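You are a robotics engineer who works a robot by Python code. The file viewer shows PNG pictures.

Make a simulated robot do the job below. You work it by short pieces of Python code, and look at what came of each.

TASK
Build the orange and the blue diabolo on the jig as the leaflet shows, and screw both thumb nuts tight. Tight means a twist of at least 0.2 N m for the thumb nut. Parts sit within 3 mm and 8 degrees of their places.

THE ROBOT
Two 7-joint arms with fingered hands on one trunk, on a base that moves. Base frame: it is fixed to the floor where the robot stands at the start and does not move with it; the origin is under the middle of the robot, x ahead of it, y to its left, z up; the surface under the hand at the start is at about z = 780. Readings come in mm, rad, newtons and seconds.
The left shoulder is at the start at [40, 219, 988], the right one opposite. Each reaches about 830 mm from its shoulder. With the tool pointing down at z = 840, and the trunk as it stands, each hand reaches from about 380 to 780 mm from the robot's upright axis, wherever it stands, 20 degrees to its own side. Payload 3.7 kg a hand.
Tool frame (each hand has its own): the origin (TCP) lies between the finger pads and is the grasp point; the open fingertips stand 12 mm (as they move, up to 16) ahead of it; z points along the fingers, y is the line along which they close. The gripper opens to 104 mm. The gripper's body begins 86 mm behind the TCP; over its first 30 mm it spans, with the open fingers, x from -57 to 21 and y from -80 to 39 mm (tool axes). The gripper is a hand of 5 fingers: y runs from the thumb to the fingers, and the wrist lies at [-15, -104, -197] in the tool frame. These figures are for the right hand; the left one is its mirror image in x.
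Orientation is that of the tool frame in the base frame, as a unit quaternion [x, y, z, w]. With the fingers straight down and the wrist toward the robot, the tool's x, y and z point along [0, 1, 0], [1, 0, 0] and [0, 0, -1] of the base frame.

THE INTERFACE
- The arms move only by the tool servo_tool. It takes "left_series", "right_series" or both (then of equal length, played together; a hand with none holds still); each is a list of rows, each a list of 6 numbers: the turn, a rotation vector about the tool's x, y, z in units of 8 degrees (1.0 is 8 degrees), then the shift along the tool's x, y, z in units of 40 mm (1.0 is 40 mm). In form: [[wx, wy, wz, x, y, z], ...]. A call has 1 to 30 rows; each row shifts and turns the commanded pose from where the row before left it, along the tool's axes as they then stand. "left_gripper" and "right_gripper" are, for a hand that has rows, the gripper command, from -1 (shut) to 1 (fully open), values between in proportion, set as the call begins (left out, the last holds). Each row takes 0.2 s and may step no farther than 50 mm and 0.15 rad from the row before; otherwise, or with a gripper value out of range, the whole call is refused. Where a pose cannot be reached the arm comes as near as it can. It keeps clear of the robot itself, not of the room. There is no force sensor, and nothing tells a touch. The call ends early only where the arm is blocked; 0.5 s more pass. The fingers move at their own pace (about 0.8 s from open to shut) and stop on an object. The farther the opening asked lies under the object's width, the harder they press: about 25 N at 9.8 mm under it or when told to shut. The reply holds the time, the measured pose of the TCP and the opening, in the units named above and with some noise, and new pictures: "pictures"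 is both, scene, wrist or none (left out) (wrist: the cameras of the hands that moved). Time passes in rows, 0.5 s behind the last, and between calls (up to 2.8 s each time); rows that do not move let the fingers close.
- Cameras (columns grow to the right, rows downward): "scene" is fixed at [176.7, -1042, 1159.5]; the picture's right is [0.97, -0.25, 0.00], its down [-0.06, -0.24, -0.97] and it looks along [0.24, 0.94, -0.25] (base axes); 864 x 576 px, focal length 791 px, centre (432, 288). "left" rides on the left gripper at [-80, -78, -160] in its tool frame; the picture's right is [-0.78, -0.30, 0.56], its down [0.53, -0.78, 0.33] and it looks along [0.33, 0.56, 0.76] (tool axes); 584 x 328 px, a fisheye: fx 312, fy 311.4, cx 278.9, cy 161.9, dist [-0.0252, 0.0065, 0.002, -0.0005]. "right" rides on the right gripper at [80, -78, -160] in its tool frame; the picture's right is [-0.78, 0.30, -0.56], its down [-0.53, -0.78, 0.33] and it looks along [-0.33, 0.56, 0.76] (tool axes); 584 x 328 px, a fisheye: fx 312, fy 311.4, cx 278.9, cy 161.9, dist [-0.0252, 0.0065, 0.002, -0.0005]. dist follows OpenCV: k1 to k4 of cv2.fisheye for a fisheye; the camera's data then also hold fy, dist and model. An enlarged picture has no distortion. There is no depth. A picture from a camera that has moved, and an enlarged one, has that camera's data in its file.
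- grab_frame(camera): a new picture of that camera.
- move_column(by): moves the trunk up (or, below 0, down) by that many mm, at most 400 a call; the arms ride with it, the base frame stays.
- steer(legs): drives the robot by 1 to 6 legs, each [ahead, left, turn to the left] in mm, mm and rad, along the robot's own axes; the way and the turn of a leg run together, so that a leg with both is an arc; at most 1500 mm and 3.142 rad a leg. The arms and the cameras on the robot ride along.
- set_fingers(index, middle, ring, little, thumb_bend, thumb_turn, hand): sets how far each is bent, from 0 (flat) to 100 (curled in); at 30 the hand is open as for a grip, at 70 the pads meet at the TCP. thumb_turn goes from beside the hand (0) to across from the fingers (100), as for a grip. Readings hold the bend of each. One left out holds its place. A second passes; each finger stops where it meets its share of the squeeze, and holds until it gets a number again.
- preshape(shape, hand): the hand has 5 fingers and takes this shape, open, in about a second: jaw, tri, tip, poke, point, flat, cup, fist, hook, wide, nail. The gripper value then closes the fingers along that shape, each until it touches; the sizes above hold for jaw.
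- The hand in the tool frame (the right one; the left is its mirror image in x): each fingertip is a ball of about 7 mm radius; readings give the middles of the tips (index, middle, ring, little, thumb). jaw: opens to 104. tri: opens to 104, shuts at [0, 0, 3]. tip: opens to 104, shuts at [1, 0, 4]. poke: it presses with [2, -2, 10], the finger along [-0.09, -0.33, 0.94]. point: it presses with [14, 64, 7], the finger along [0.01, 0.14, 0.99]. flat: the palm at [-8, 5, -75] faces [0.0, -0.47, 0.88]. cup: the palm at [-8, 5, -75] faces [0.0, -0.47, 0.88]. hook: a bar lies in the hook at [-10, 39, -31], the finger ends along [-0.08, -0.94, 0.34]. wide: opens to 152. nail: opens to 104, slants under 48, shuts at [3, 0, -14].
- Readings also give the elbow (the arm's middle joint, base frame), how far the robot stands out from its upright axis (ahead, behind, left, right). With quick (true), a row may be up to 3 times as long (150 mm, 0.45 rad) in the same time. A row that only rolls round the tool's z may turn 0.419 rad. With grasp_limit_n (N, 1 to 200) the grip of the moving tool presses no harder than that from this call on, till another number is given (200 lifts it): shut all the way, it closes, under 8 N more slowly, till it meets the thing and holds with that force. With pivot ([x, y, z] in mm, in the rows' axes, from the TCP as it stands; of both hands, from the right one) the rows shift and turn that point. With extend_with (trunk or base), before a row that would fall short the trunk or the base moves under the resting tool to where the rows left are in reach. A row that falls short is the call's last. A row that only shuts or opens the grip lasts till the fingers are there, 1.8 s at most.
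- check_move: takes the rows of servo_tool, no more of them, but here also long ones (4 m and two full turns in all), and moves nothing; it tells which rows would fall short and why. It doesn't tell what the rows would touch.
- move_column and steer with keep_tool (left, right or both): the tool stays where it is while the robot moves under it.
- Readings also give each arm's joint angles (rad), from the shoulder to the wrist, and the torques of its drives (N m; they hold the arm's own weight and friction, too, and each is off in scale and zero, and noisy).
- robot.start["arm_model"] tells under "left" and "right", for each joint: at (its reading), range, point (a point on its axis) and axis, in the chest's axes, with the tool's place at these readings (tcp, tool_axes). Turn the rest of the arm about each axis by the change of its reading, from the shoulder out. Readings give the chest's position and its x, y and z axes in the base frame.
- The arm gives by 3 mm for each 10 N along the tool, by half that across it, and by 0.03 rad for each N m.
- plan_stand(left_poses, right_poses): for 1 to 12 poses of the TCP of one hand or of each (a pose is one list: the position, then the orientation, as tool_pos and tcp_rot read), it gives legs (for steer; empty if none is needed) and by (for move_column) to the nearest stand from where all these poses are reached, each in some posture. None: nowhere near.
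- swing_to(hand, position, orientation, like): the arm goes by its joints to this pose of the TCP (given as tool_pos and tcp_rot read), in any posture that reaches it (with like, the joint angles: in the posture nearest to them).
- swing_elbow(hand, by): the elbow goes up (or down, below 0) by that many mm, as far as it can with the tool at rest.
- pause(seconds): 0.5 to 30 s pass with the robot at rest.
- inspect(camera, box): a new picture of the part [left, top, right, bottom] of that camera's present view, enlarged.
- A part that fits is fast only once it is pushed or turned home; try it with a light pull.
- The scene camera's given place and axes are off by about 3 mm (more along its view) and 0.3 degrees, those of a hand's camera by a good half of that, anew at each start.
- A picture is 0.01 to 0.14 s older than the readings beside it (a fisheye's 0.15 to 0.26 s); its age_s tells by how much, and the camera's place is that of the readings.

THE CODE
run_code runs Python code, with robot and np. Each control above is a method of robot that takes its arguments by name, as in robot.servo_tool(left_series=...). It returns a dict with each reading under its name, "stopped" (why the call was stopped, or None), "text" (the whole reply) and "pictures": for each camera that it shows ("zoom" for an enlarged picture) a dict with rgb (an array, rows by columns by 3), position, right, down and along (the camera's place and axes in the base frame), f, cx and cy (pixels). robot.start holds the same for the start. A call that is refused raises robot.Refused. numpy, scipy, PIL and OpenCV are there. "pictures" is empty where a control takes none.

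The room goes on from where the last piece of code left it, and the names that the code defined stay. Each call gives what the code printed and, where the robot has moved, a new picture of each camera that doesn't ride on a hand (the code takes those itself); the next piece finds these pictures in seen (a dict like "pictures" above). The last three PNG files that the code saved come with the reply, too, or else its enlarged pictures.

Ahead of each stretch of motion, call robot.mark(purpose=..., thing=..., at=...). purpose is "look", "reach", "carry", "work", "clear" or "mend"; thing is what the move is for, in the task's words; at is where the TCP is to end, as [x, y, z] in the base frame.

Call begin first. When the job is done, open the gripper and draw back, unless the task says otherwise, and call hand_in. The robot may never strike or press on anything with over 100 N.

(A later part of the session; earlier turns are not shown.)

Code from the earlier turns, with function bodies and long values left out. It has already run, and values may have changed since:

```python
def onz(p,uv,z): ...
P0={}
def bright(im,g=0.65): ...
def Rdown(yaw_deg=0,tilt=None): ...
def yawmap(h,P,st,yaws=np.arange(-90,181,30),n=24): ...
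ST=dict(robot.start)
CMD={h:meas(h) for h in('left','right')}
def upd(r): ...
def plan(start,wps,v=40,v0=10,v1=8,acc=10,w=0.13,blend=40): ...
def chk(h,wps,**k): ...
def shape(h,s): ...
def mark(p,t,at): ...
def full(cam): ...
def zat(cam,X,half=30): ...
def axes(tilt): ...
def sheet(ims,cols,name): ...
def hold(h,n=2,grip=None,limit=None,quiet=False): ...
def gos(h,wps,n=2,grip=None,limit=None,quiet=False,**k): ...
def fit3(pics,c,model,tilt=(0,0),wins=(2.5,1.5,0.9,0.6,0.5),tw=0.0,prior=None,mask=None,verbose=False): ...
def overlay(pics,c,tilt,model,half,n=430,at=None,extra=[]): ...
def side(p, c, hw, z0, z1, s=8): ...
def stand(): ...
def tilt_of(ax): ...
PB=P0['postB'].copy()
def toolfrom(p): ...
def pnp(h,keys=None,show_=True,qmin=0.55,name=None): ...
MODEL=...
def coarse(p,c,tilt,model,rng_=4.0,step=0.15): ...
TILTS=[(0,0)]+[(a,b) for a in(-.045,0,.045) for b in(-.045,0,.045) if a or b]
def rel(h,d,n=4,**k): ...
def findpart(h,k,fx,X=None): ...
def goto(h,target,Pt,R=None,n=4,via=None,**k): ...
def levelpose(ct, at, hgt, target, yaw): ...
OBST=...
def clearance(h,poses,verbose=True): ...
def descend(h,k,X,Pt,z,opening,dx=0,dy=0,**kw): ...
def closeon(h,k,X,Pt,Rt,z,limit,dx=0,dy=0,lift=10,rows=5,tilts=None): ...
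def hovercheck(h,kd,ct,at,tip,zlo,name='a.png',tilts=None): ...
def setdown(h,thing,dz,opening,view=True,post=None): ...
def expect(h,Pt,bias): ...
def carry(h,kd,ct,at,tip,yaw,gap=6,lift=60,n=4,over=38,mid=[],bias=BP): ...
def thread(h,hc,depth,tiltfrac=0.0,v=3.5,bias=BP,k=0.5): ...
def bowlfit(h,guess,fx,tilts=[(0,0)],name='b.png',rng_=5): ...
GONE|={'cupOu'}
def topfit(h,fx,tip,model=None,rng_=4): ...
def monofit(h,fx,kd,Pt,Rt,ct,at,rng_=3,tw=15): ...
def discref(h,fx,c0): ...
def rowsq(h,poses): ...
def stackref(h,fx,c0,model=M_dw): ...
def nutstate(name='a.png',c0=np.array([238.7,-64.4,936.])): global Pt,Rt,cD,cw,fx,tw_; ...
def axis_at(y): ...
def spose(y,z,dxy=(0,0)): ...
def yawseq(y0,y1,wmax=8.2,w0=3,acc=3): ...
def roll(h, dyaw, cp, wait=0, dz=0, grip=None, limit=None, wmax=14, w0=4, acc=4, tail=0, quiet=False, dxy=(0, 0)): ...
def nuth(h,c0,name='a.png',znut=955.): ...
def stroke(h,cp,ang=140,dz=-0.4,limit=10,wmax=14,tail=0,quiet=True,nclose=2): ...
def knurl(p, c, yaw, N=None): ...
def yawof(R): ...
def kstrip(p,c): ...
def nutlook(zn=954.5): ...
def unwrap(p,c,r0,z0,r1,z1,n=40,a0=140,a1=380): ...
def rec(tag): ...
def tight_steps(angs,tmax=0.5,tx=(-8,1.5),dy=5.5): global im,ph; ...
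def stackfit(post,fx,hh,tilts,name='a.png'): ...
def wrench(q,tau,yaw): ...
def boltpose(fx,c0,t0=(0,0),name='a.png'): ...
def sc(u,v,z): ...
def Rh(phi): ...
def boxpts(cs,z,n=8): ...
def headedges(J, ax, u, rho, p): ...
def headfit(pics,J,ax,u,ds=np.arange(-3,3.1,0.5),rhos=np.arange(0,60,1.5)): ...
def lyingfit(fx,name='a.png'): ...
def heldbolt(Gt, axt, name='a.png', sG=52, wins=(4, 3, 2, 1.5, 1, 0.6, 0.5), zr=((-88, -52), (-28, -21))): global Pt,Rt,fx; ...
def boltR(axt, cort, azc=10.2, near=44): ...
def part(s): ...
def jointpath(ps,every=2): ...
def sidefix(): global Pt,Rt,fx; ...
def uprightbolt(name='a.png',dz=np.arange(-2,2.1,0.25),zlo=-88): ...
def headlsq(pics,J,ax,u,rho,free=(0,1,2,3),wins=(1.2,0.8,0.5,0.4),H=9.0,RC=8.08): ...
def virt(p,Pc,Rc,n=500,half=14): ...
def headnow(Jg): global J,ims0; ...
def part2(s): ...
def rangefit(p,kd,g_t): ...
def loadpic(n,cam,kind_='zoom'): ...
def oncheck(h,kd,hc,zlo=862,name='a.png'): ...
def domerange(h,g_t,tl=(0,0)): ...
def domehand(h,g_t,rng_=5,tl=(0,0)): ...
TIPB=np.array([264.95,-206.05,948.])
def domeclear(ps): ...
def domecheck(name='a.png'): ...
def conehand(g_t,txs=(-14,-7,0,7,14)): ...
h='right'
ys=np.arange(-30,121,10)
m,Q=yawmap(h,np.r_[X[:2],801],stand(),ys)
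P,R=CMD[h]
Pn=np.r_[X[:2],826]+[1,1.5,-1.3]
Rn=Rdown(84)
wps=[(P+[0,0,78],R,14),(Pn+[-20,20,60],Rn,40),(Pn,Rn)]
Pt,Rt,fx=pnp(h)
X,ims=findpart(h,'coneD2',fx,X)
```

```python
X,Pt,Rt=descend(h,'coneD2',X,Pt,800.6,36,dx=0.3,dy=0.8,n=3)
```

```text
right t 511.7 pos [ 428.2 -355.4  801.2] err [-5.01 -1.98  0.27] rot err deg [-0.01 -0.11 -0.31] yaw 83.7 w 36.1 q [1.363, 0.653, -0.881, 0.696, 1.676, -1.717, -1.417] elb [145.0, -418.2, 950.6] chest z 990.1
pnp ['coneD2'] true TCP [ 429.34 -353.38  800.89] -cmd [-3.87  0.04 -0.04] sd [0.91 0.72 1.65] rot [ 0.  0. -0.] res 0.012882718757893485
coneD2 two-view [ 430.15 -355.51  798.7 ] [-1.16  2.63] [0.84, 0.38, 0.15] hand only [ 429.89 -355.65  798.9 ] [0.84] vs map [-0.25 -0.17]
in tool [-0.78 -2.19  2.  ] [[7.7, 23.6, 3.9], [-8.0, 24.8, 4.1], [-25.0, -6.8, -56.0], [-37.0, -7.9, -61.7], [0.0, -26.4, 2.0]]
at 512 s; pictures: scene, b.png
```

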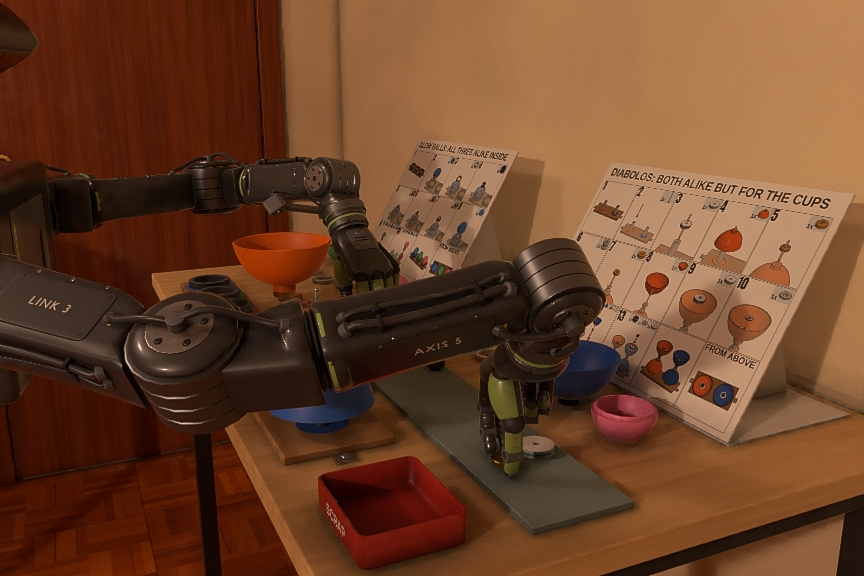

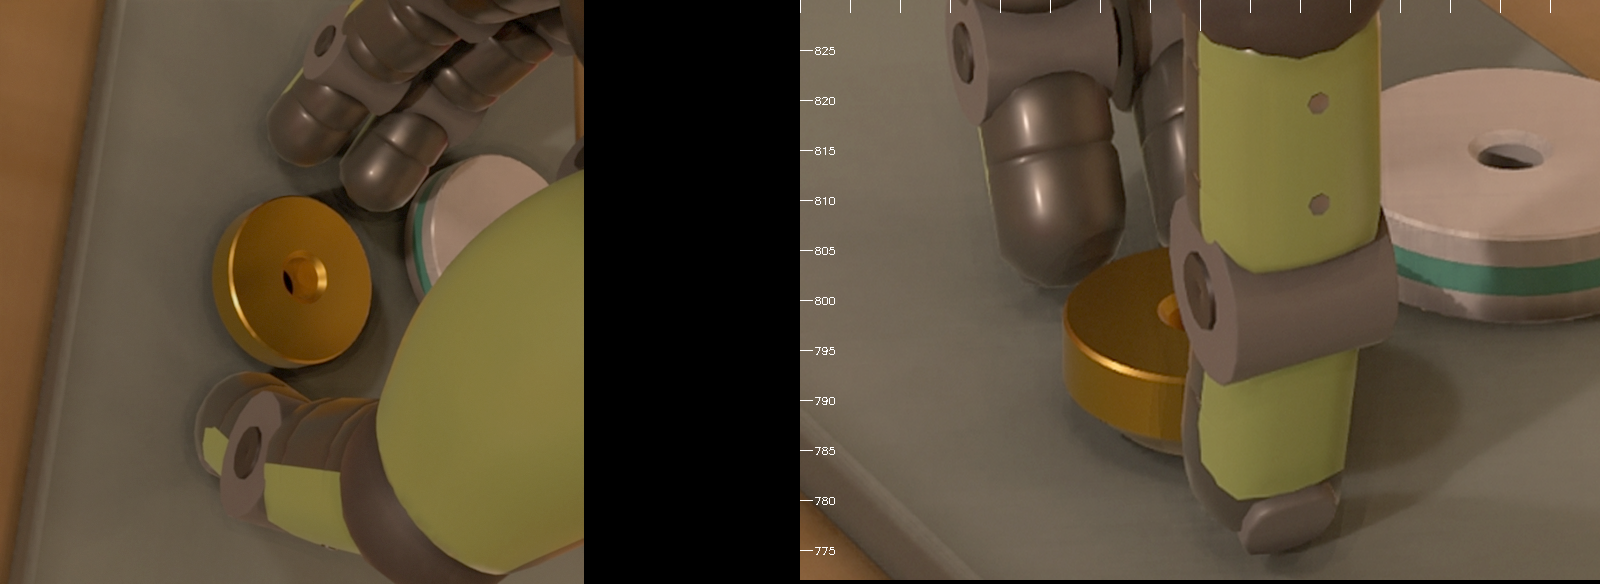

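```python
mark('carry','blue upper cone',TIPB+[0,0,15])
ct,at=closeon(h,'coneD2',X,Pt,Rt,800.6,8,dx=0.3,dy=1.3,lift=12,rows=4)
print(rangefit(zat(h,CMD[h][0],28),'coneD',ct))
```

```text
right t 513.0 pos [ 429.5 -356.7  799.9] err [-4.09 -2.34 -0.74] rot err deg [-0.12 -0.11 -0.31] yaw 83.7 w 21.1 q [1.365, 0.653, -0.881, 0.691, 1.674, -1.719, -1.422] elb [145.0, -418.2, 950.6] chest z 990.1
[[9.5, 16.2, 4.2], [-8.8, 17.4, 3.9], [-25.1, -7.4, -58.0], [-36.2, -7.9, -65.0], [0.5, -18.9, 2.8]]
right t 514.5 pos [ 429.5 -355.6  812.6] err [-4.09 -1.24 -0.04] rot err deg [ 0.    0.   -0.31] yaw 83.7 w 20.2 q [1.384, 0.653, -0.876, 0.691, 1.672, -1.738, -1.408] elb [143.0, -419.8, 957.6] chest z 990.1
[[9.5, 16.2, 4.2], [-7.9, 16.6, 4.6], [-24.5, -4.3, -65.7], [-36.8, -4.8, -70.9], [0.5, -18.9, 2.8]]
pnp [] true TCP [ 430.67 -355.08  812.89] -cmd [-2.92 -0.71  0.26] sd [2. 2. 2.] rot [0. 0. 0.] res None
coneD2 [ 432.06 -356.49  810.18] [-0.54  0.46] [0.7, 0.21, 0.92] in tool [-1.54 -1.25  2.71] axis in tool [-0.52  0.57]
(array([-1.92, -0.9 ,  3.5 ]), array([0.14, 0.62]), [0.64])
at 515 s; pictures: scene, a.png
```

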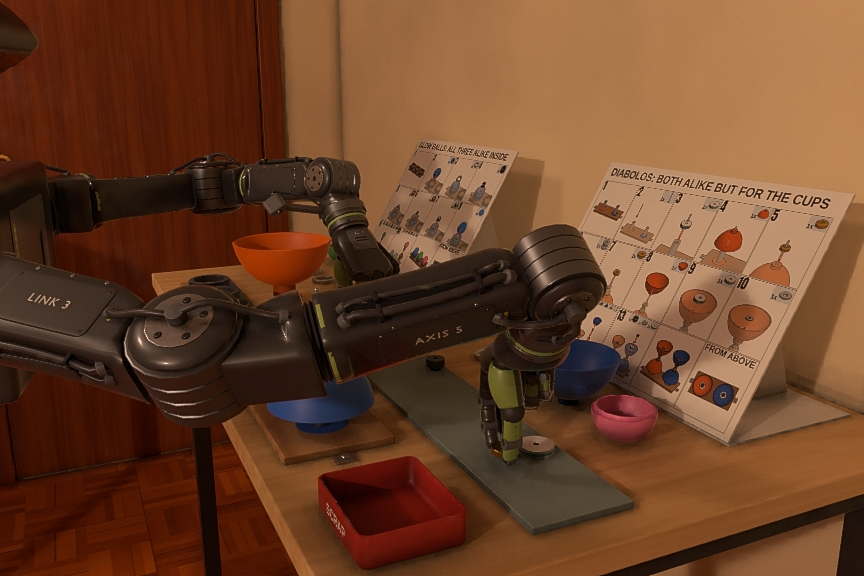

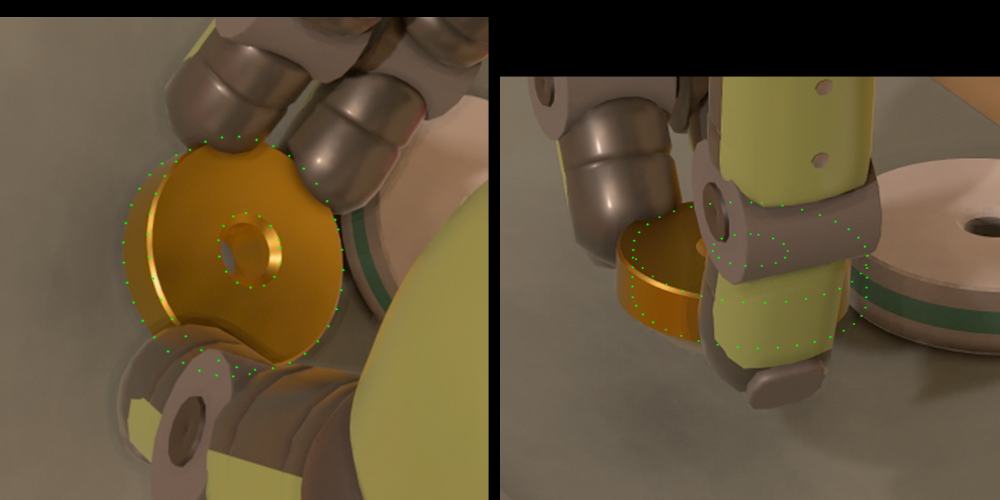

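```python
for i in range(2):
    p=zat(h,CMD[h][0],28);print(rangefit(p,'coneD',ct))
upd(robot.grab_frame(camera='right')) if False else None
pb=zat('scene',np.array([431,-356,806.]),26)
sheet([bright(p['rgb']),side(pb,np.array([431,-356,806.]),26,785,825,10)],2,'a.png')
```

```text
(array([-1.88, -0.93,  3.43]), array([0.08, 0.57]), [0.64])
(array([-1.91, -0.89,  3.5 ]), array([0.18, 0.57]), [0.68])
at 515 s; pictures: a.png
```

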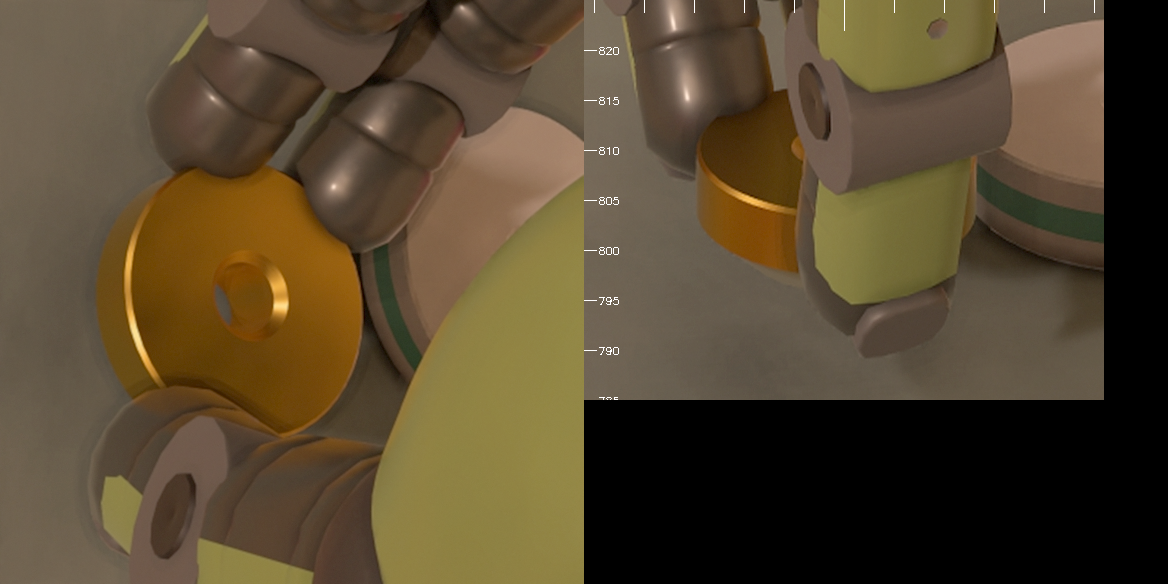

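```python
ct=np.array([-1.7,-1.0,3.2]);at=np.array([0.,0.01,-1.]);at/=np.linalg.norm(at)
carry(h,'coneD',ct,at,TIPB,50,gap=6,lift=85,n=3,over=40,bias=[-1.6,-0.1,1.6])
hc=hovercheck(h,'coneD',ct,at,TIPB,906)
```

```text
clearance [(('base', 'boltB'), 101), (('elbow', 'bin'), 113), (('base', 'bin'), 117), (('base', 'table'), 117)] elbow [  84. -489.  979.] q [ 1.44  0.95 -0.77  1.98  1.68 -1.58  0.17]
right t 518.4 pos [ 263.7 -206.9  966.9] err [-2.17 -2.78  1.29] rot err deg [-0.12  0.25 -0.24] yaw 49.8 w 20.1 q [1.517, 0.969, -0.846, 1.972, 1.716, -1.56, 0.173] elb [79.1, -494.0, 989.2] chest z 984.0
pnp ['disc3', 'nut1'] true TCP [ 263.39 -205.08  968.3 ] -cmd [-2.48 -0.97  2.69] sd [0.78 1.19 0.88] rot [ 0.04 -0.02 -0.01] res 0.023557596237125722
bolt tip [ 265.2  -206.11  948.  ] [-0.    0.33] [0.59, 0.76]
coneD [ 263.65 -207.17  966.08] tilt [0.37 2.29] [0.68, 0.45, 0.22] in tool [-1.54 -1.45  2.21] OFFSET [-1.95 -0.99  8.09]
at 518 s; pictures: scene, a.png
```

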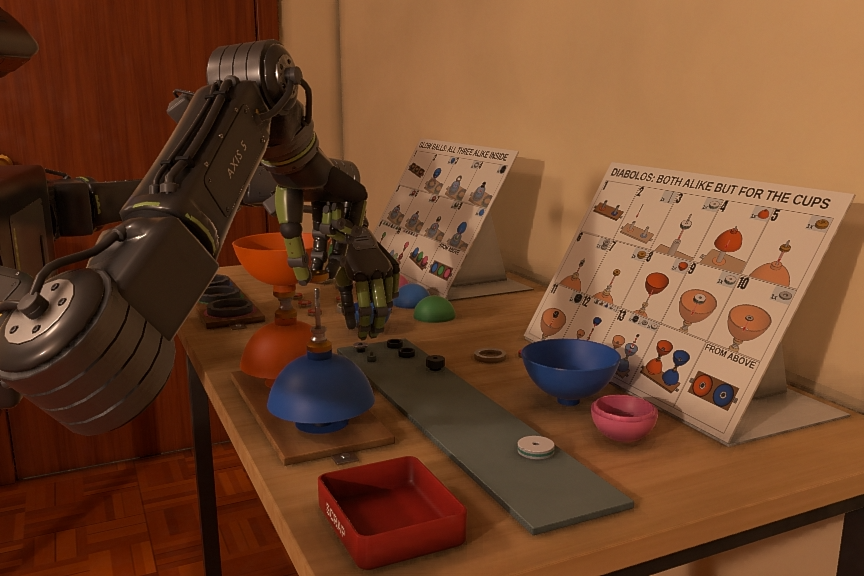

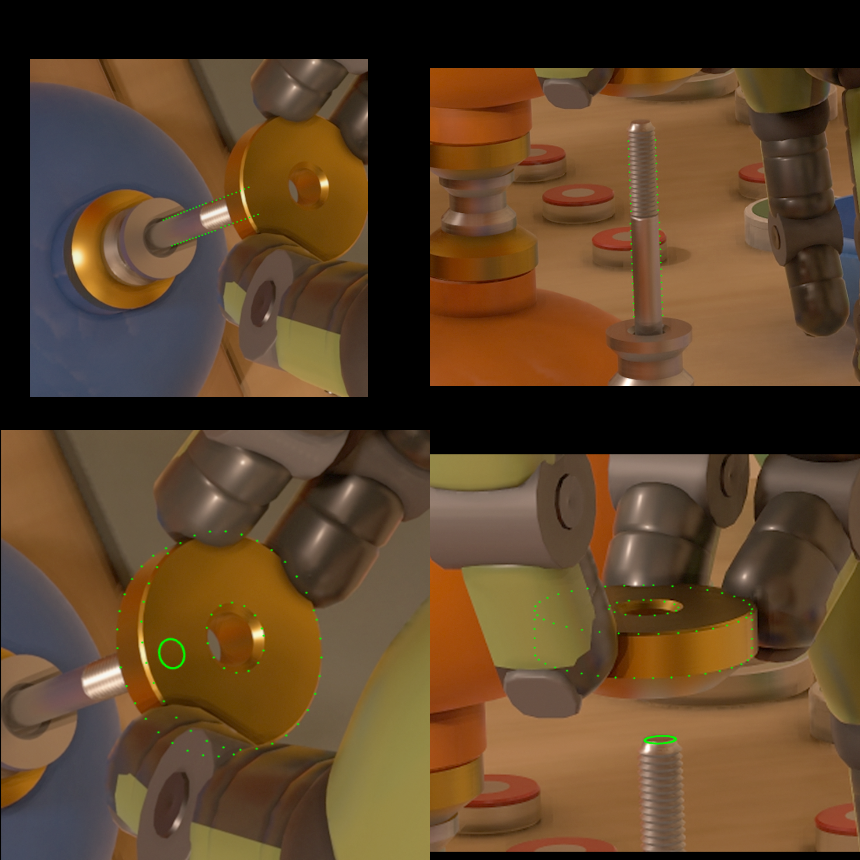

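```python
thread(h,hc,11,tiltfrac=0.3,bias=[-1.9,-0.4,2.0],k=0.3)
Pt=oncheck(h,'coneD',hc);print(Pt, rangefit(zat(h,CMD[h][0],28),'coneD',ct))
```

```text
right t 520.4 pos [ 264.9 -203.6  947.4] err [-2.6  -0.33  0.88] rot err deg [ 0.05  0.07 -0.24] yaw 49.8 w 19.9 q [1.457, 0.998, -0.86, 2.023, 1.672, -1.499, 0.168] elb [71.9, -499.9, 980.1] chest z 989.1
pnp ['disc3', 'nut1'] true TCP [ 264.95 -203.01  949.81] -cmd [-2.55  0.26  3.29] sd [0.72 1.15 0.88] rot [-0.04 -0.1   0.06] res 0.030103082612441767
coneD [ 266.19 -205.22  946.78] [0.59 1.57] [0.65, 0.46, 0.09] in tool [-2.33 -0.93  3.05] was [-1.54 -1.45  2.21]
[ 264.95 -203.01  949.81] (array([-2.58, -0.58,  3.77]), array([-1.96,  2.18]), [0.62])
at 520 s; pictures: scene, a.png
```

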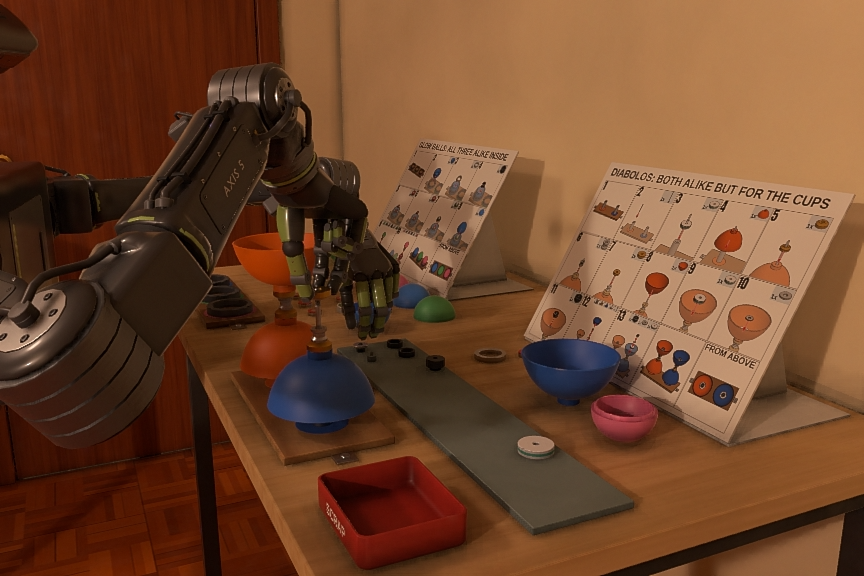

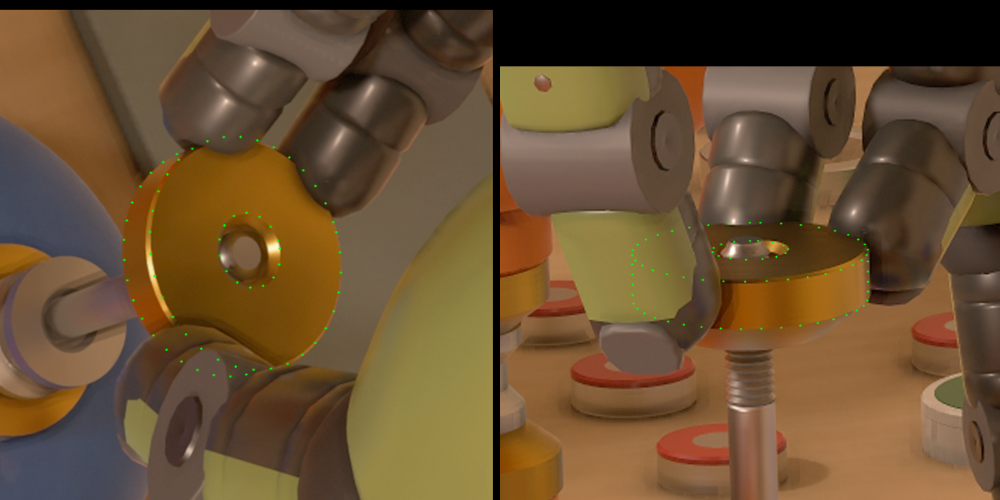

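```python
print(MODEL['bowl'])
L=OBST['leaf'];print(L.shape,L.min(0),L.max(0))
B=P0['cupBu']
for z in (790,830,850,900,950,1000):
    m=np.abs(L[:,2]-z)<12
    if m.any():
        d=np.linalg.norm(L[m,:2]-B[:2],axis=1);i=d.argmin();print(z,L[m][i],d[i].round(),np.degrees(np.arctan2(*(L[m][i,:2]-B[:2])[::-1])).round())
ys=np.arange(-30,121,10)
m,Q=yawmap(h,np.r_[B[:2],833],stand(),ys);print(list(zip(ys.tolist(),m.round(2).tolist())))
m,Q=yawmap(h,np.r_[PB[:2],1010],stand(),ys);print(list(zip(ys.tolist(),m.round(2).tolist())))
m,Q=yawmap(h,np.r_[PB[:2],965],stand(),ys);print(list(zip(ys.tolist(),m.round(2).tolist())))
```

```text
[{'t': 'c', 'r': 60, 'z': 0, 'n': 140}, {'t': 'c', 'r': 57.6, 'z': 0, 'n': 100}, {'t': 'c', 'r': 3.6, 'z': -48, 'n': 24, 'cam': 'hand'}, {'t': 'c', 'r': 14, 'z': -62, 'arc': 'near', 'n': 24, 'cam': 'scene'}, {'t': 's', 'r': 14, 'z0': -61, 'z1': -57, 'n': 5, 'cam': 'scene'}]
(500, 3) [ 607. -354.  784.] [ 827.   77. 1046.]
790 [ 653.08 -185.67  784.  ] 84.0 9.0
830 [ 675.74 -182.14  825.37] 107.0 9.0
850 [ 683.29 -180.96  839.16] 115.0 9.0
900 [ 713.5  -176.26  894.32] 145.0 9.0
950 [ 743.71 -171.56  949.47] 176.0 9.0
1000 [ 766.37 -168.04  990.84] 199.0 9.0
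[(-30, 0.56), (-20, 0.64), (-10, 0.69), (0, 0.72), (10, 0.69), (20, 0.6), (30, 0.44), (40, 0.0), (50, 0.0), (60, 0.0), (70, 0.0), (80, 0.0), (90, 0.0), (100, 0.0), (110, 0.0), (120, 0.0)]
[(-30, 0.1), (-20, 0.17), (-10, 0.17), (0, 0.34), (10, 0.31), (20, 0.29), (30, 0.53), (40, 0.58), (50, 0.44), (60, 0.5), (70, 0.38), (80, 0.57), (90, 0.33), (100, 0.28), (110, 0.25), (120, 0.08)]
[(-30, 0.08), (-20, 0.22), (-10, 0.24), (0, 0.36), (10, 0.37), (20, 0.36), (30, 0.43), (40, 0.48), (50, 0.53), (60, 0.6), (70, 0.68), (80, 0.36), (90, 0.41), (100, 0.28), (110, 0.28), (120, 0.08)]
at 520 s; pictures: none, as the robot has not moved
```

```python
P,R=CMD[h]
gos(h,[(P+[-0.9,-0.7,-31],R)],n=0,v=16,v0=6,v1=4,acc=6,quiet=True)
mark('clear','blue upper cone',CMD[h][0]+[0,0,65]);hold(h,1,grip=42)
P,R=CMD[h];Rn=Rdown(20)
G=np.r_[B[:2],833.5]+5.5*Rn[:,0]-3*Rn[:,1]
mark('reach','blue cup (upper)',G)
Pn=G+[2,1.5,45]
wps=[(P+[0,0,66],R,14),(Pn+[-50,0,60],Rn,50),(Pn,Rn)]
tx=chk(h,wps);cl=clearance(h,plan(CMD[h],wps));print(tx[:30])
assert tx.startswith('every') and cl>10
gos(h,wps,n=0,v=40,v0=10,v1=4,acc=7)
shape(h,'wide')
Pt,Rt,fx=pnp(h)
c,t,q=bowlfit(h,B,fx);print(c,np.degrees(t),q,'in tool',Rt.T@(c-Pt))
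```

```text
right t 522.9 pos [ 262.7 -205.3  916.4] err [-3.9  -1.33  0.88] rot err deg [ 0.05  0.07 -0.24] yaw 49.8 w 41.5 q [1.375, 1.04, -0.871, 2.082, 1.632, -1.429, 0.161] elb [58.0, -506.5, 967.5] chest z 989.1
clearance [(('fore', 'boltB'), 63), (('base', 'boltB'), 64), (('elbow', 'boltB'), 67), (('upper', 'boltB'), 82)] elbow [ 197. -305. 1003.] q [ 1.58  0.27 -1.09  0.6   1.21 -1.2  -0.06]
every row is in reach
right fi
right t 526.9 pos [ 566.9 -194.4  878.9] err [-0.36 -1.55  0.4 ] rot err deg [-0.12  0.23 -0.46] yaw 19.5 w 41.5 q [1.578, 0.278, -1.072, 0.639, 1.185, -1.223, -0.042] elb [196.6, -311.9, 999.9] chest z 988.4
right wide 149.3 [15.0, 19.0, 20.0, 14.0, 0.0, 100.0] [[6.3, 80.9, -13.4], [-10.7, 79.2, -9.8], [-28.6, 75.3, -11.8], [-45.9, 68.4, -27.5], [-0.7, -81.7, -13.8]]
pnp [] true TCP [ 566.98 -194.06  879.35] -cmd [-0.27 -1.21  0.85] sd [2. 2. 2.] rot [0. 0. 0.] res None
[ 569.21 -197.92  843.25] [0.25 0.48] [0.29, 0.32, np.float64(0.52)] in tool [-4.37  0.9  36.1 ]
at 528 s; pictures: scene, b.png
```

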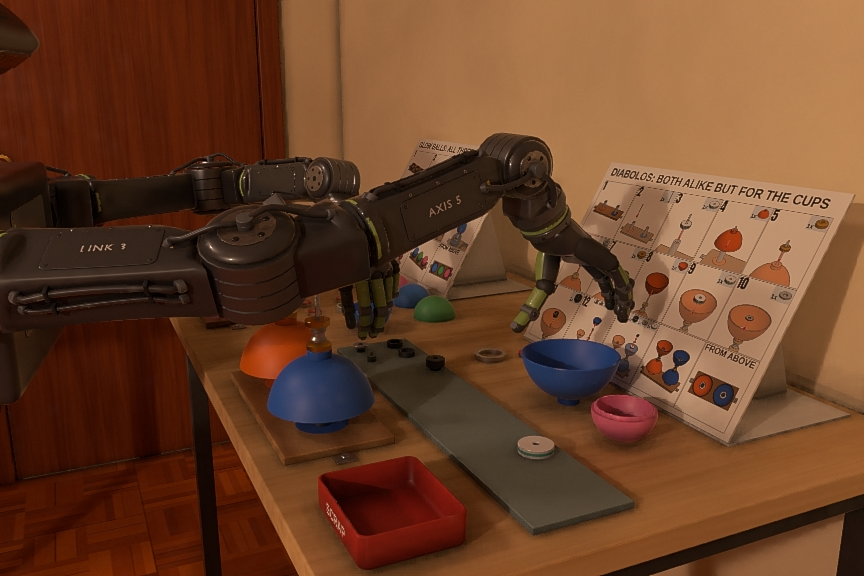

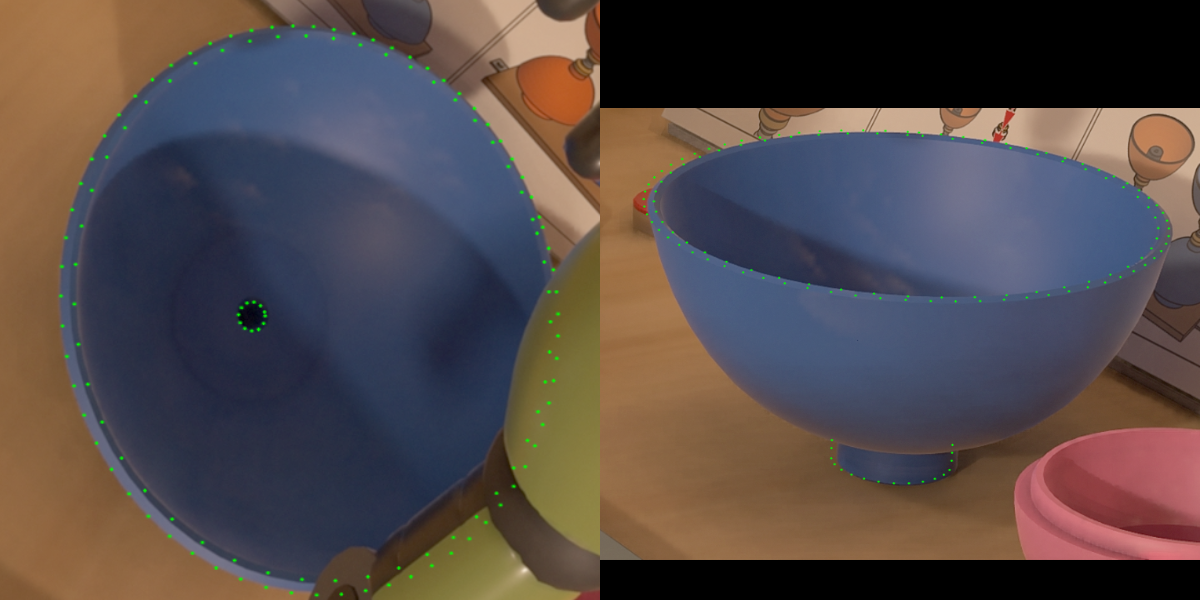

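```python
R=CMD[h][1];G=np.r_[c[:2],833.3]+5.5*R[:,0]-3*R[:,1]
wps=[(CMD[h][0]+G-Pt,R)];clearance(h,plan(CMD[h],wps))
goto(h,G,Pt,via=22,grip=140,v=14,v0=5,v1=3,acc=4,n=3)
Pt,Rt,fx=pnp(h)
c,t,q=bowlfit(h,c,fx);print(c,np.degrees(t),q,'in tool',Rt.T@(c-Pt),ST[h+'_fingertips'])
```

```text
clearance [(('fore', 'boltB'), 52), (('base', 'cupBu'), 66), (('elbow', 'boltB'), 67), (('elbow', 'domeB'), 81)] elbow [ 194. -319.  972.] q [ 1.48  0.31 -1.08  0.71  1.17 -1.15 -0.02]
right t 529.8 pos [ 563.7 -194.5  831.5] err [-1.08 -1.93 -0.95] rot err deg [-0.12  0.23 -0.37] yaw 19.6 w 140.3 q [1.508, 0.33, -1.143, 0.737, 1.215, -1.15, 0.014] elb [189.6, -324.3, 972.8] chest z 982.9
pnp [] true TCP [ 563.91 -193.72  832.69] -cmd [-0.87 -1.16  0.24] sd [2. 2. 2.] rot [0. 0. 0.] res None
[ 569.63 -197.93  843.04] [-0.02  0.32] [0.23, 0.34, np.float64(0.26)] in tool [ -5.91   3.95 -10.34] [[5.7, 76.2, -8.6], [-11.0, 76.7, -8.0], [-27.9, 76.8, -11.8], [-43.8, 74.0, -33.1], [1.1, -77.6, -9.9]]
at 530 s; pictures: scene, b.png
```

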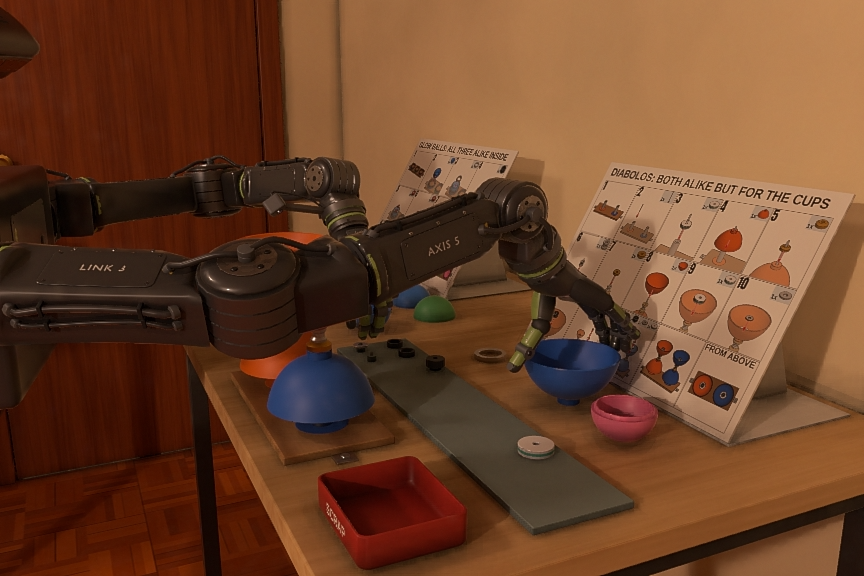

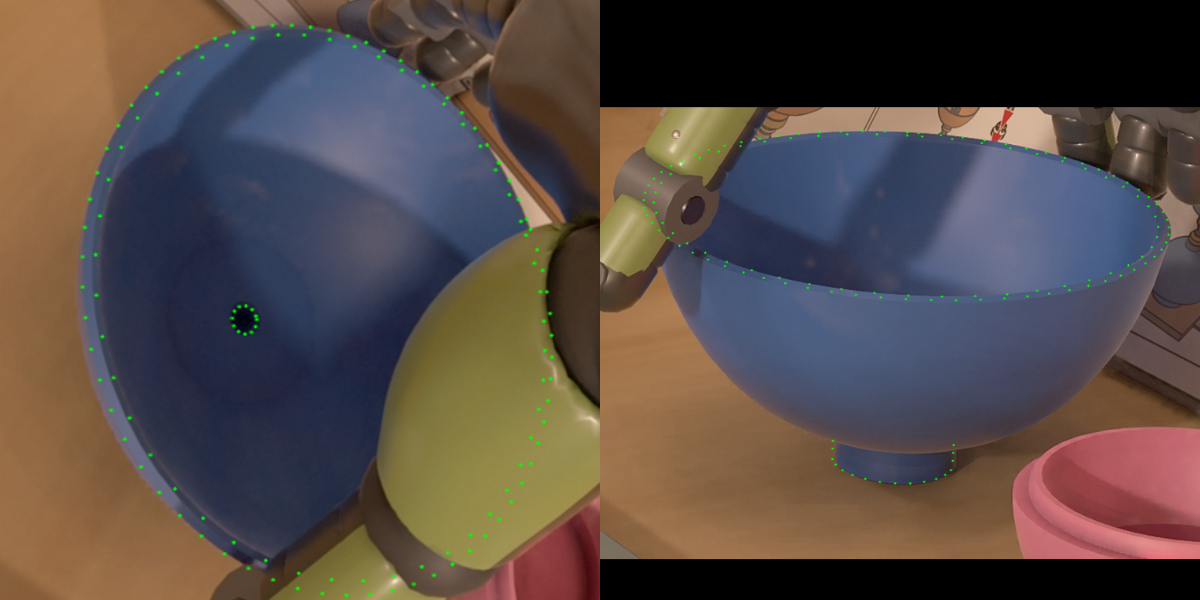

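```python
mark('carry','blue cup (upper)',[PB[0],PB[1],966])
hold(h,1,grip=0,limit=7);print(ST[h+'_fingertips'])
hold(h,1);print(ST[h+'_fingertips'])
rel(h,[0,0,12],n=3,v=6,v0=4,v1=6,acc=3);print(ST[h+'_fingertips'])
Pt,Rt,fx=pnp(h)
c,t,q=bowlfit(h,c+[0,0,12],fx,tilts=TILTS);ct=Rt.T@(c-Pt);at=Rt.T@axes(t)[:,2];print(c,np.degrees(t),q,'in tool',ct,np.degrees(at[:2]))
```

```text
right t 531.3 pos [ 563.8 -194.6  831.6] err [-0.98 -2.03 -0.85] rot err deg [-0.12  0.23 -0.37] yaw 19.6 w 114.9 q [1.51, 0.33, -1.143, 0.735, 1.215, -1.15, 0.012] elb [192.4, -326.8, 975.8] chest z 982.9
[[6.5, 63.4, 0.3], [-10.8, 59.3, 2.9], [-26.6, 55.4, 0.0], [-43.0, 54.4, -17.3], [-0.3, -71.0, -3.5]]
right t 532.0 pos [ 563.4 -194.6  831.9] err [-1.38 -2.03 -0.55] rot err deg [-0.12  0.23 -0.37] yaw 19.6 w 114.7 q [1.51, 0.33, -1.143, 0.735, 1.215, -1.152, 0.012] elb [192.4, -326.8, 975.8] chest z 982.9
[[6.1, 63.5, -0.2], [-10.6, 60.1, 2.9], [-28.6, 57.4, 0.3], [-43.1, 54.9, -18.1], [0.8, -66.3, -1.9]]
right t 533.5 pos [ 562.5 -195.8  844.5] err [-2.28 -3.23  0.05] rot err deg [-0.12  0.23 -0.37] yaw 19.6 w 113.8 q [1.529, 0.325, -1.136, 0.721, 1.218, -1.169, 0.003] elb [192.6, -323.0, 980.0] chest z 982.9
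[[5.6, 63.2, 0.1], [-10.6, 60.1, 2.9], [-26.7, 57.4, 0.1], [-43.1, 54.9, -18.1], [-0.3, -67.3, -1.6]]
pnp [] true TCP [ 563.26 -194.65  843.97] -cmd [-1.52 -2.08 -0.49] sd [2. 2. 2.] rot [0. 0. 0.] res None
[ 565.11 -201.18  853.7 ] [-0.54 -0.67] [0.11, 0.36, np.float64(0.33)] in tool [-6.76 -0.48 -9.73] [ 0.77 -0.68]
at 534 s; pictures: scene, b.png
```

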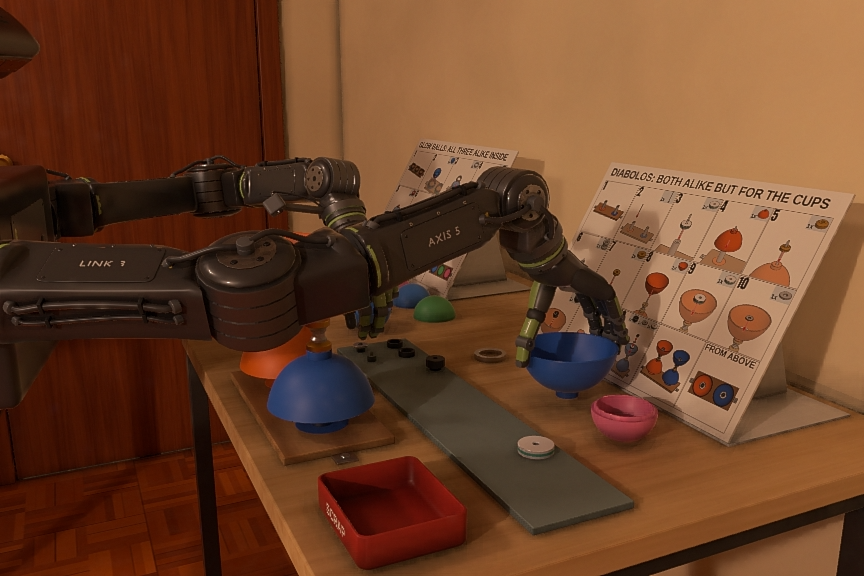

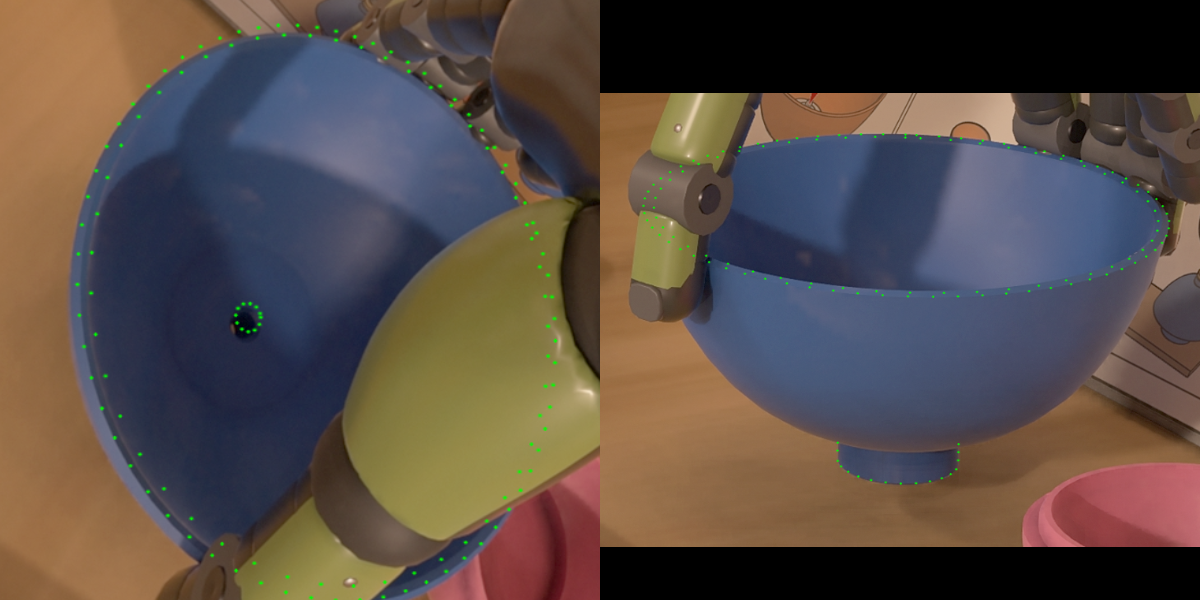

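```python
p=zat(h,c-[0,0,10],72)
Pc,Rc=toolfrom(p)
mH=[m for m in MODEL['bowl'] if m.get('cam')!='scene']
c0=Pc+Rc@ct;t0=tilt_of(Rc@at)
u2,s2=coarse(p,c0,t0,[dict(t='c',r=3.6,z=-48,n=30),dict(t='c',r=60,z=0,n=60)],5,0.25)
c1,t1,q1=fit3([p],onz(p,u2,c0[2]),mH,tilt=t0,prior=[.02,.02,.05,5,5],wins=(1.5,1,.8,.6,.5))
ctH=Rc.T@(c1-Pc);atH=Rc.T@axes(t1)[:,2];print(ctH,np.degrees(atH[:2]),q1)
sheet(overlay([p],c1,t1,MODEL['bowl'],70,at=c1-[0,0,22],n=700),1,'a.png')
OBST.pop('cupBu',None);GONE.add('cupBu')
for yaw in (20,30,38):
    Pn,Rn=levelpose(ctH,atH,62,TIPB+[0,0,8],yaw);Pn=Pn-np.array([-2,-0.3,2.]);P,R=CMD[h]
    d=(P-Pn)*[1,1,0];d/=np.linalg.norm(d)
    wps=[(P+[0,0,70]-15*d,R),(Pn+110*d+[0,0,25],Rn,60),(Pn+[0,0,22],Rn,14),(Pn,Rn),(Pn-[0,0,43],Rn)]
    print(yaw,Pn,chk(h,wps)[:30]);clearance(h,plan(CMD[h],wps))
```

```text
[-6.64 -3.18 -9.2 ] [ 0.52 -1.43] [0.26]
20 [ 267.42 -198.42 1006.79] every row is in reach
right fi
clearance [(('fore', 'boltB'), 59), (('elbow', 'boltB'), 73), (('upper', 'boltB'), 88), (('elbow', 'domeB'), 91)] elbow [  92. -480. 1006.] q [ 1.62  0.92 -0.95  2.08  1.47 -1.69  0.77]
30 [ 266.14 -198.45 1006.79] every row is in reach
right fi
clearance [(('fore', 'boltB'), 59), (('elbow', 'boltB'), 73), (('upper', 'boltB'), 88), (('elbow', 'domeB'), 91)] elbow [  88. -484.  999.] q [ 1.58  0.94 -0.92  2.05  1.55 -1.63  0.58]
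38 [ 265.13 -198.64 1006.79] every row is in reach
right fi
clearance [(('fore', 'boltB'), 59), (('elbow', 'boltB'), 73), (('upper', 'boltB'), 88), (('elbow', 'domeB'), 91)] elbow [  86. -485.  994.] q [ 1.56  0.94 -0.89  2.02  1.61 -1.6   0.42]
at 534 s; pictures: scene, a.png
```

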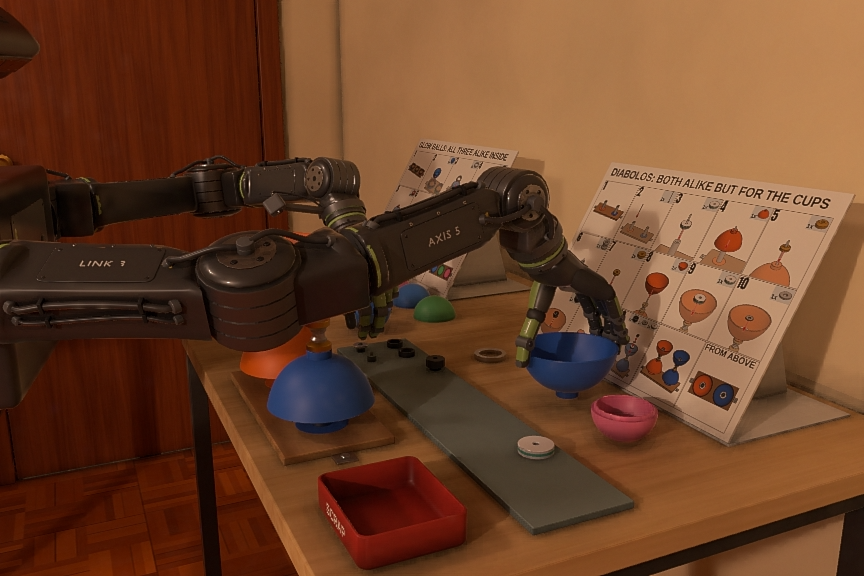

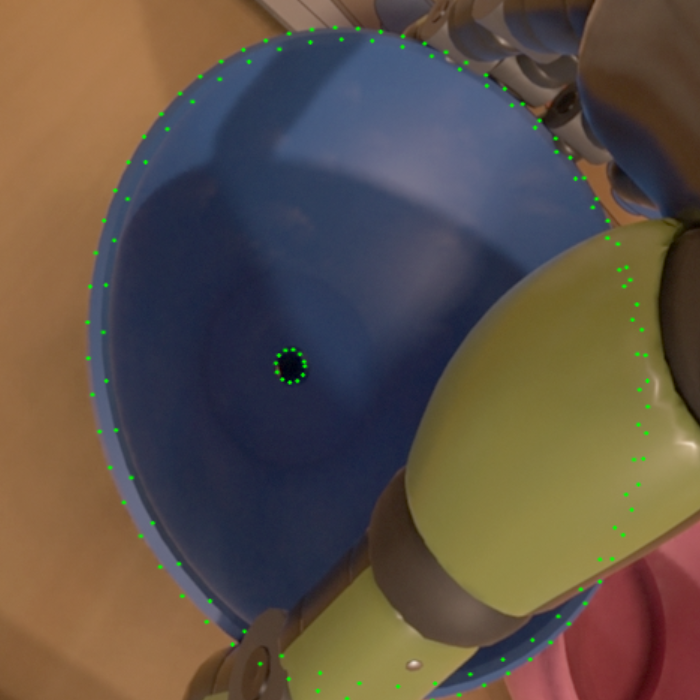

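```python
ct,at=ctH,atH
Pn,Rn=levelpose(ct,at,62,TIPB+[0,0,8],30);Pn=Pn-np.array([-2,-0.3,2.]);P,R=CMD[h]
d=(P-Pn)*[1,1,0];d/=np.linalg.norm(d)
wps=[(P+[0,0,70]-15*d,R),(Pn+110*d+[0,0,25],Rn,60),(Pn+[0,0,22],Rn,14),(Pn,Rn)]
gos(h,wps,n=3,v=32,v0=8,v1=3,acc=5)
Pt,Rt,fx=pnp(h)
c,t,q=bowlfit(h,Pt+Rt@ct,fx,tilts=TILTS);bot=c-62*axes(t)[:,2];print(c,np.degrees(t),q,'in tool',Rt.T@(c-Pt),'bot',bot,'OFFSET',bot-TIPB)
sheet([side(zat('scene',TIPB+[0,0,0],45),TIPB,40,895,985,8)],1,'a.png')
```

```text
right t 537.8 pos [ 263.1 -199.8 1006.3] err [-3.04 -1.35 -0.49] rot err deg [ 0.16  0.15 -0.42] yaw 29.6 w 114.1 q [1.658, 0.878, -0.869, 1.979, 1.588, -1.731, 0.588] elb [98.8, -474.1, 1021.9] chest z 988.2
pnp ['nut1'] true TCP [ 263.57 -199.11 1006.92] -cmd [-2.57 -0.66  0.13] sd [1.52 1.23 1.73] rot [-0.02  0.04  0.  ] res 0.0037603484884982663
[ 265.33 -205.86 1017.62] [-2.76  0.61] [0.15, 0.35, np.float64(2.27)] in tool [ -6.64  -2.06 -10.73] bot [ 264.68 -208.85  955.7 ] OFFSET [-0.27 -2.8   7.7 ]
at 538 s; pictures: scene, b.png, a.png
```

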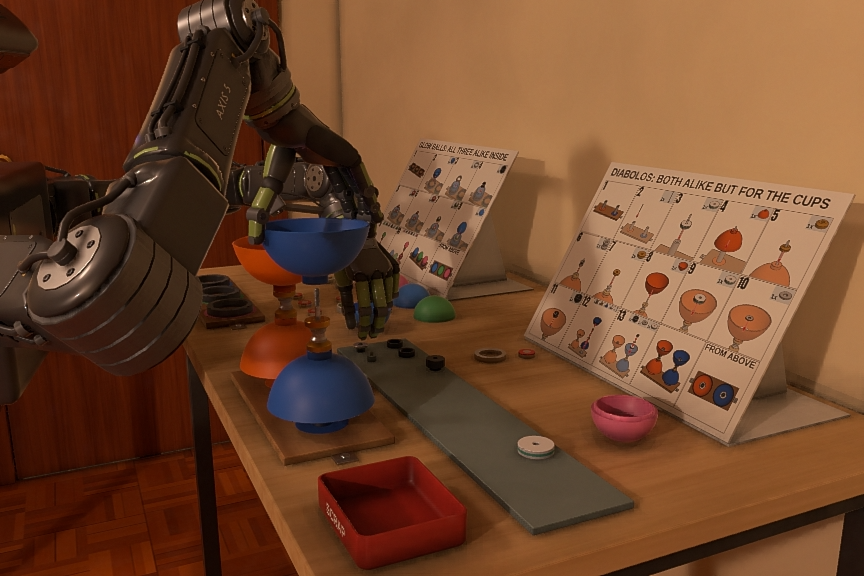

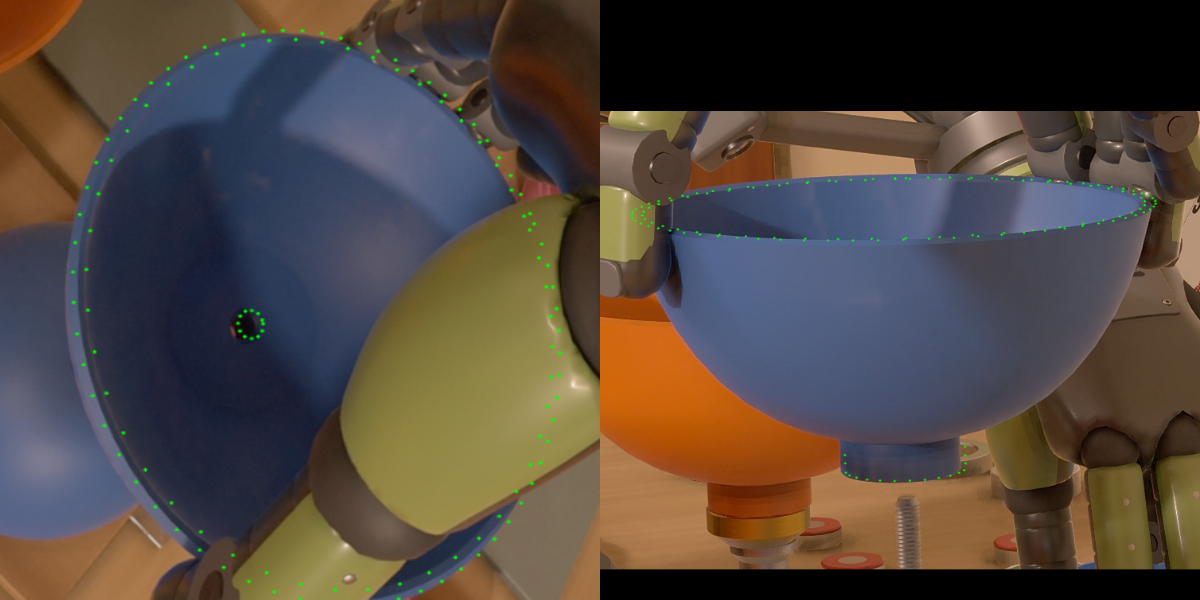

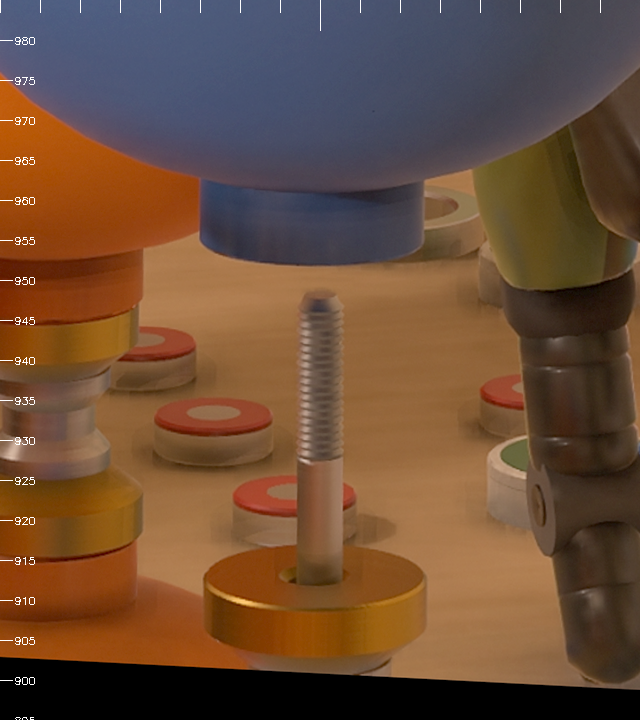

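```python
p=zat(h,Pt+Rt@ct-[0,0,10],72);Pc,Rc=toolfrom(p)
c0=Pc+Rc@ct;t0=tilt_of(Rc@at)
u2,s2=coarse(p,c0,t0,[dict(t='c',r=3.6,z=-48,n=30),dict(t='c',r=60,z=0,n=60)],5,0.25)
c1,t1,q1=fit3([p],onz(p,u2,c0[2]),mH,tilt=t0,prior=[.02,.02,.05,5,5],wins=(1.5,1,.8,.6,.5))
ctH=Rc.T@(c1-Pc);atH=Rc.T@axes(t1)[:,2];print(ctH,np.degrees(atH[:2]),q1)
cw=Pt+Rt@ctH;aw=Rt@atH;print('centre',cw,'tilt',np.degrees(tilt_of(aw)),'bot-tip',cw-62*aw-TIPB)
fr=full(h);fl=full('left')
sheet([bright(fr['rgb']),bright(fl['rgb'])]+overlay([p],c1,t1,MODEL['bowl'],70,at=c1-[0,0,22],n=584),2,'a.png')
```

```text
[-6.12 -3.61 -9.73] [ 1.98 -0.09] [0.31]
centre [ 263.7  -206.17 1016.67] tilt [-1.88  0.49] bot-tip [-1.77 -2.16  6.71]
at 538 s; pictures: a.png
```

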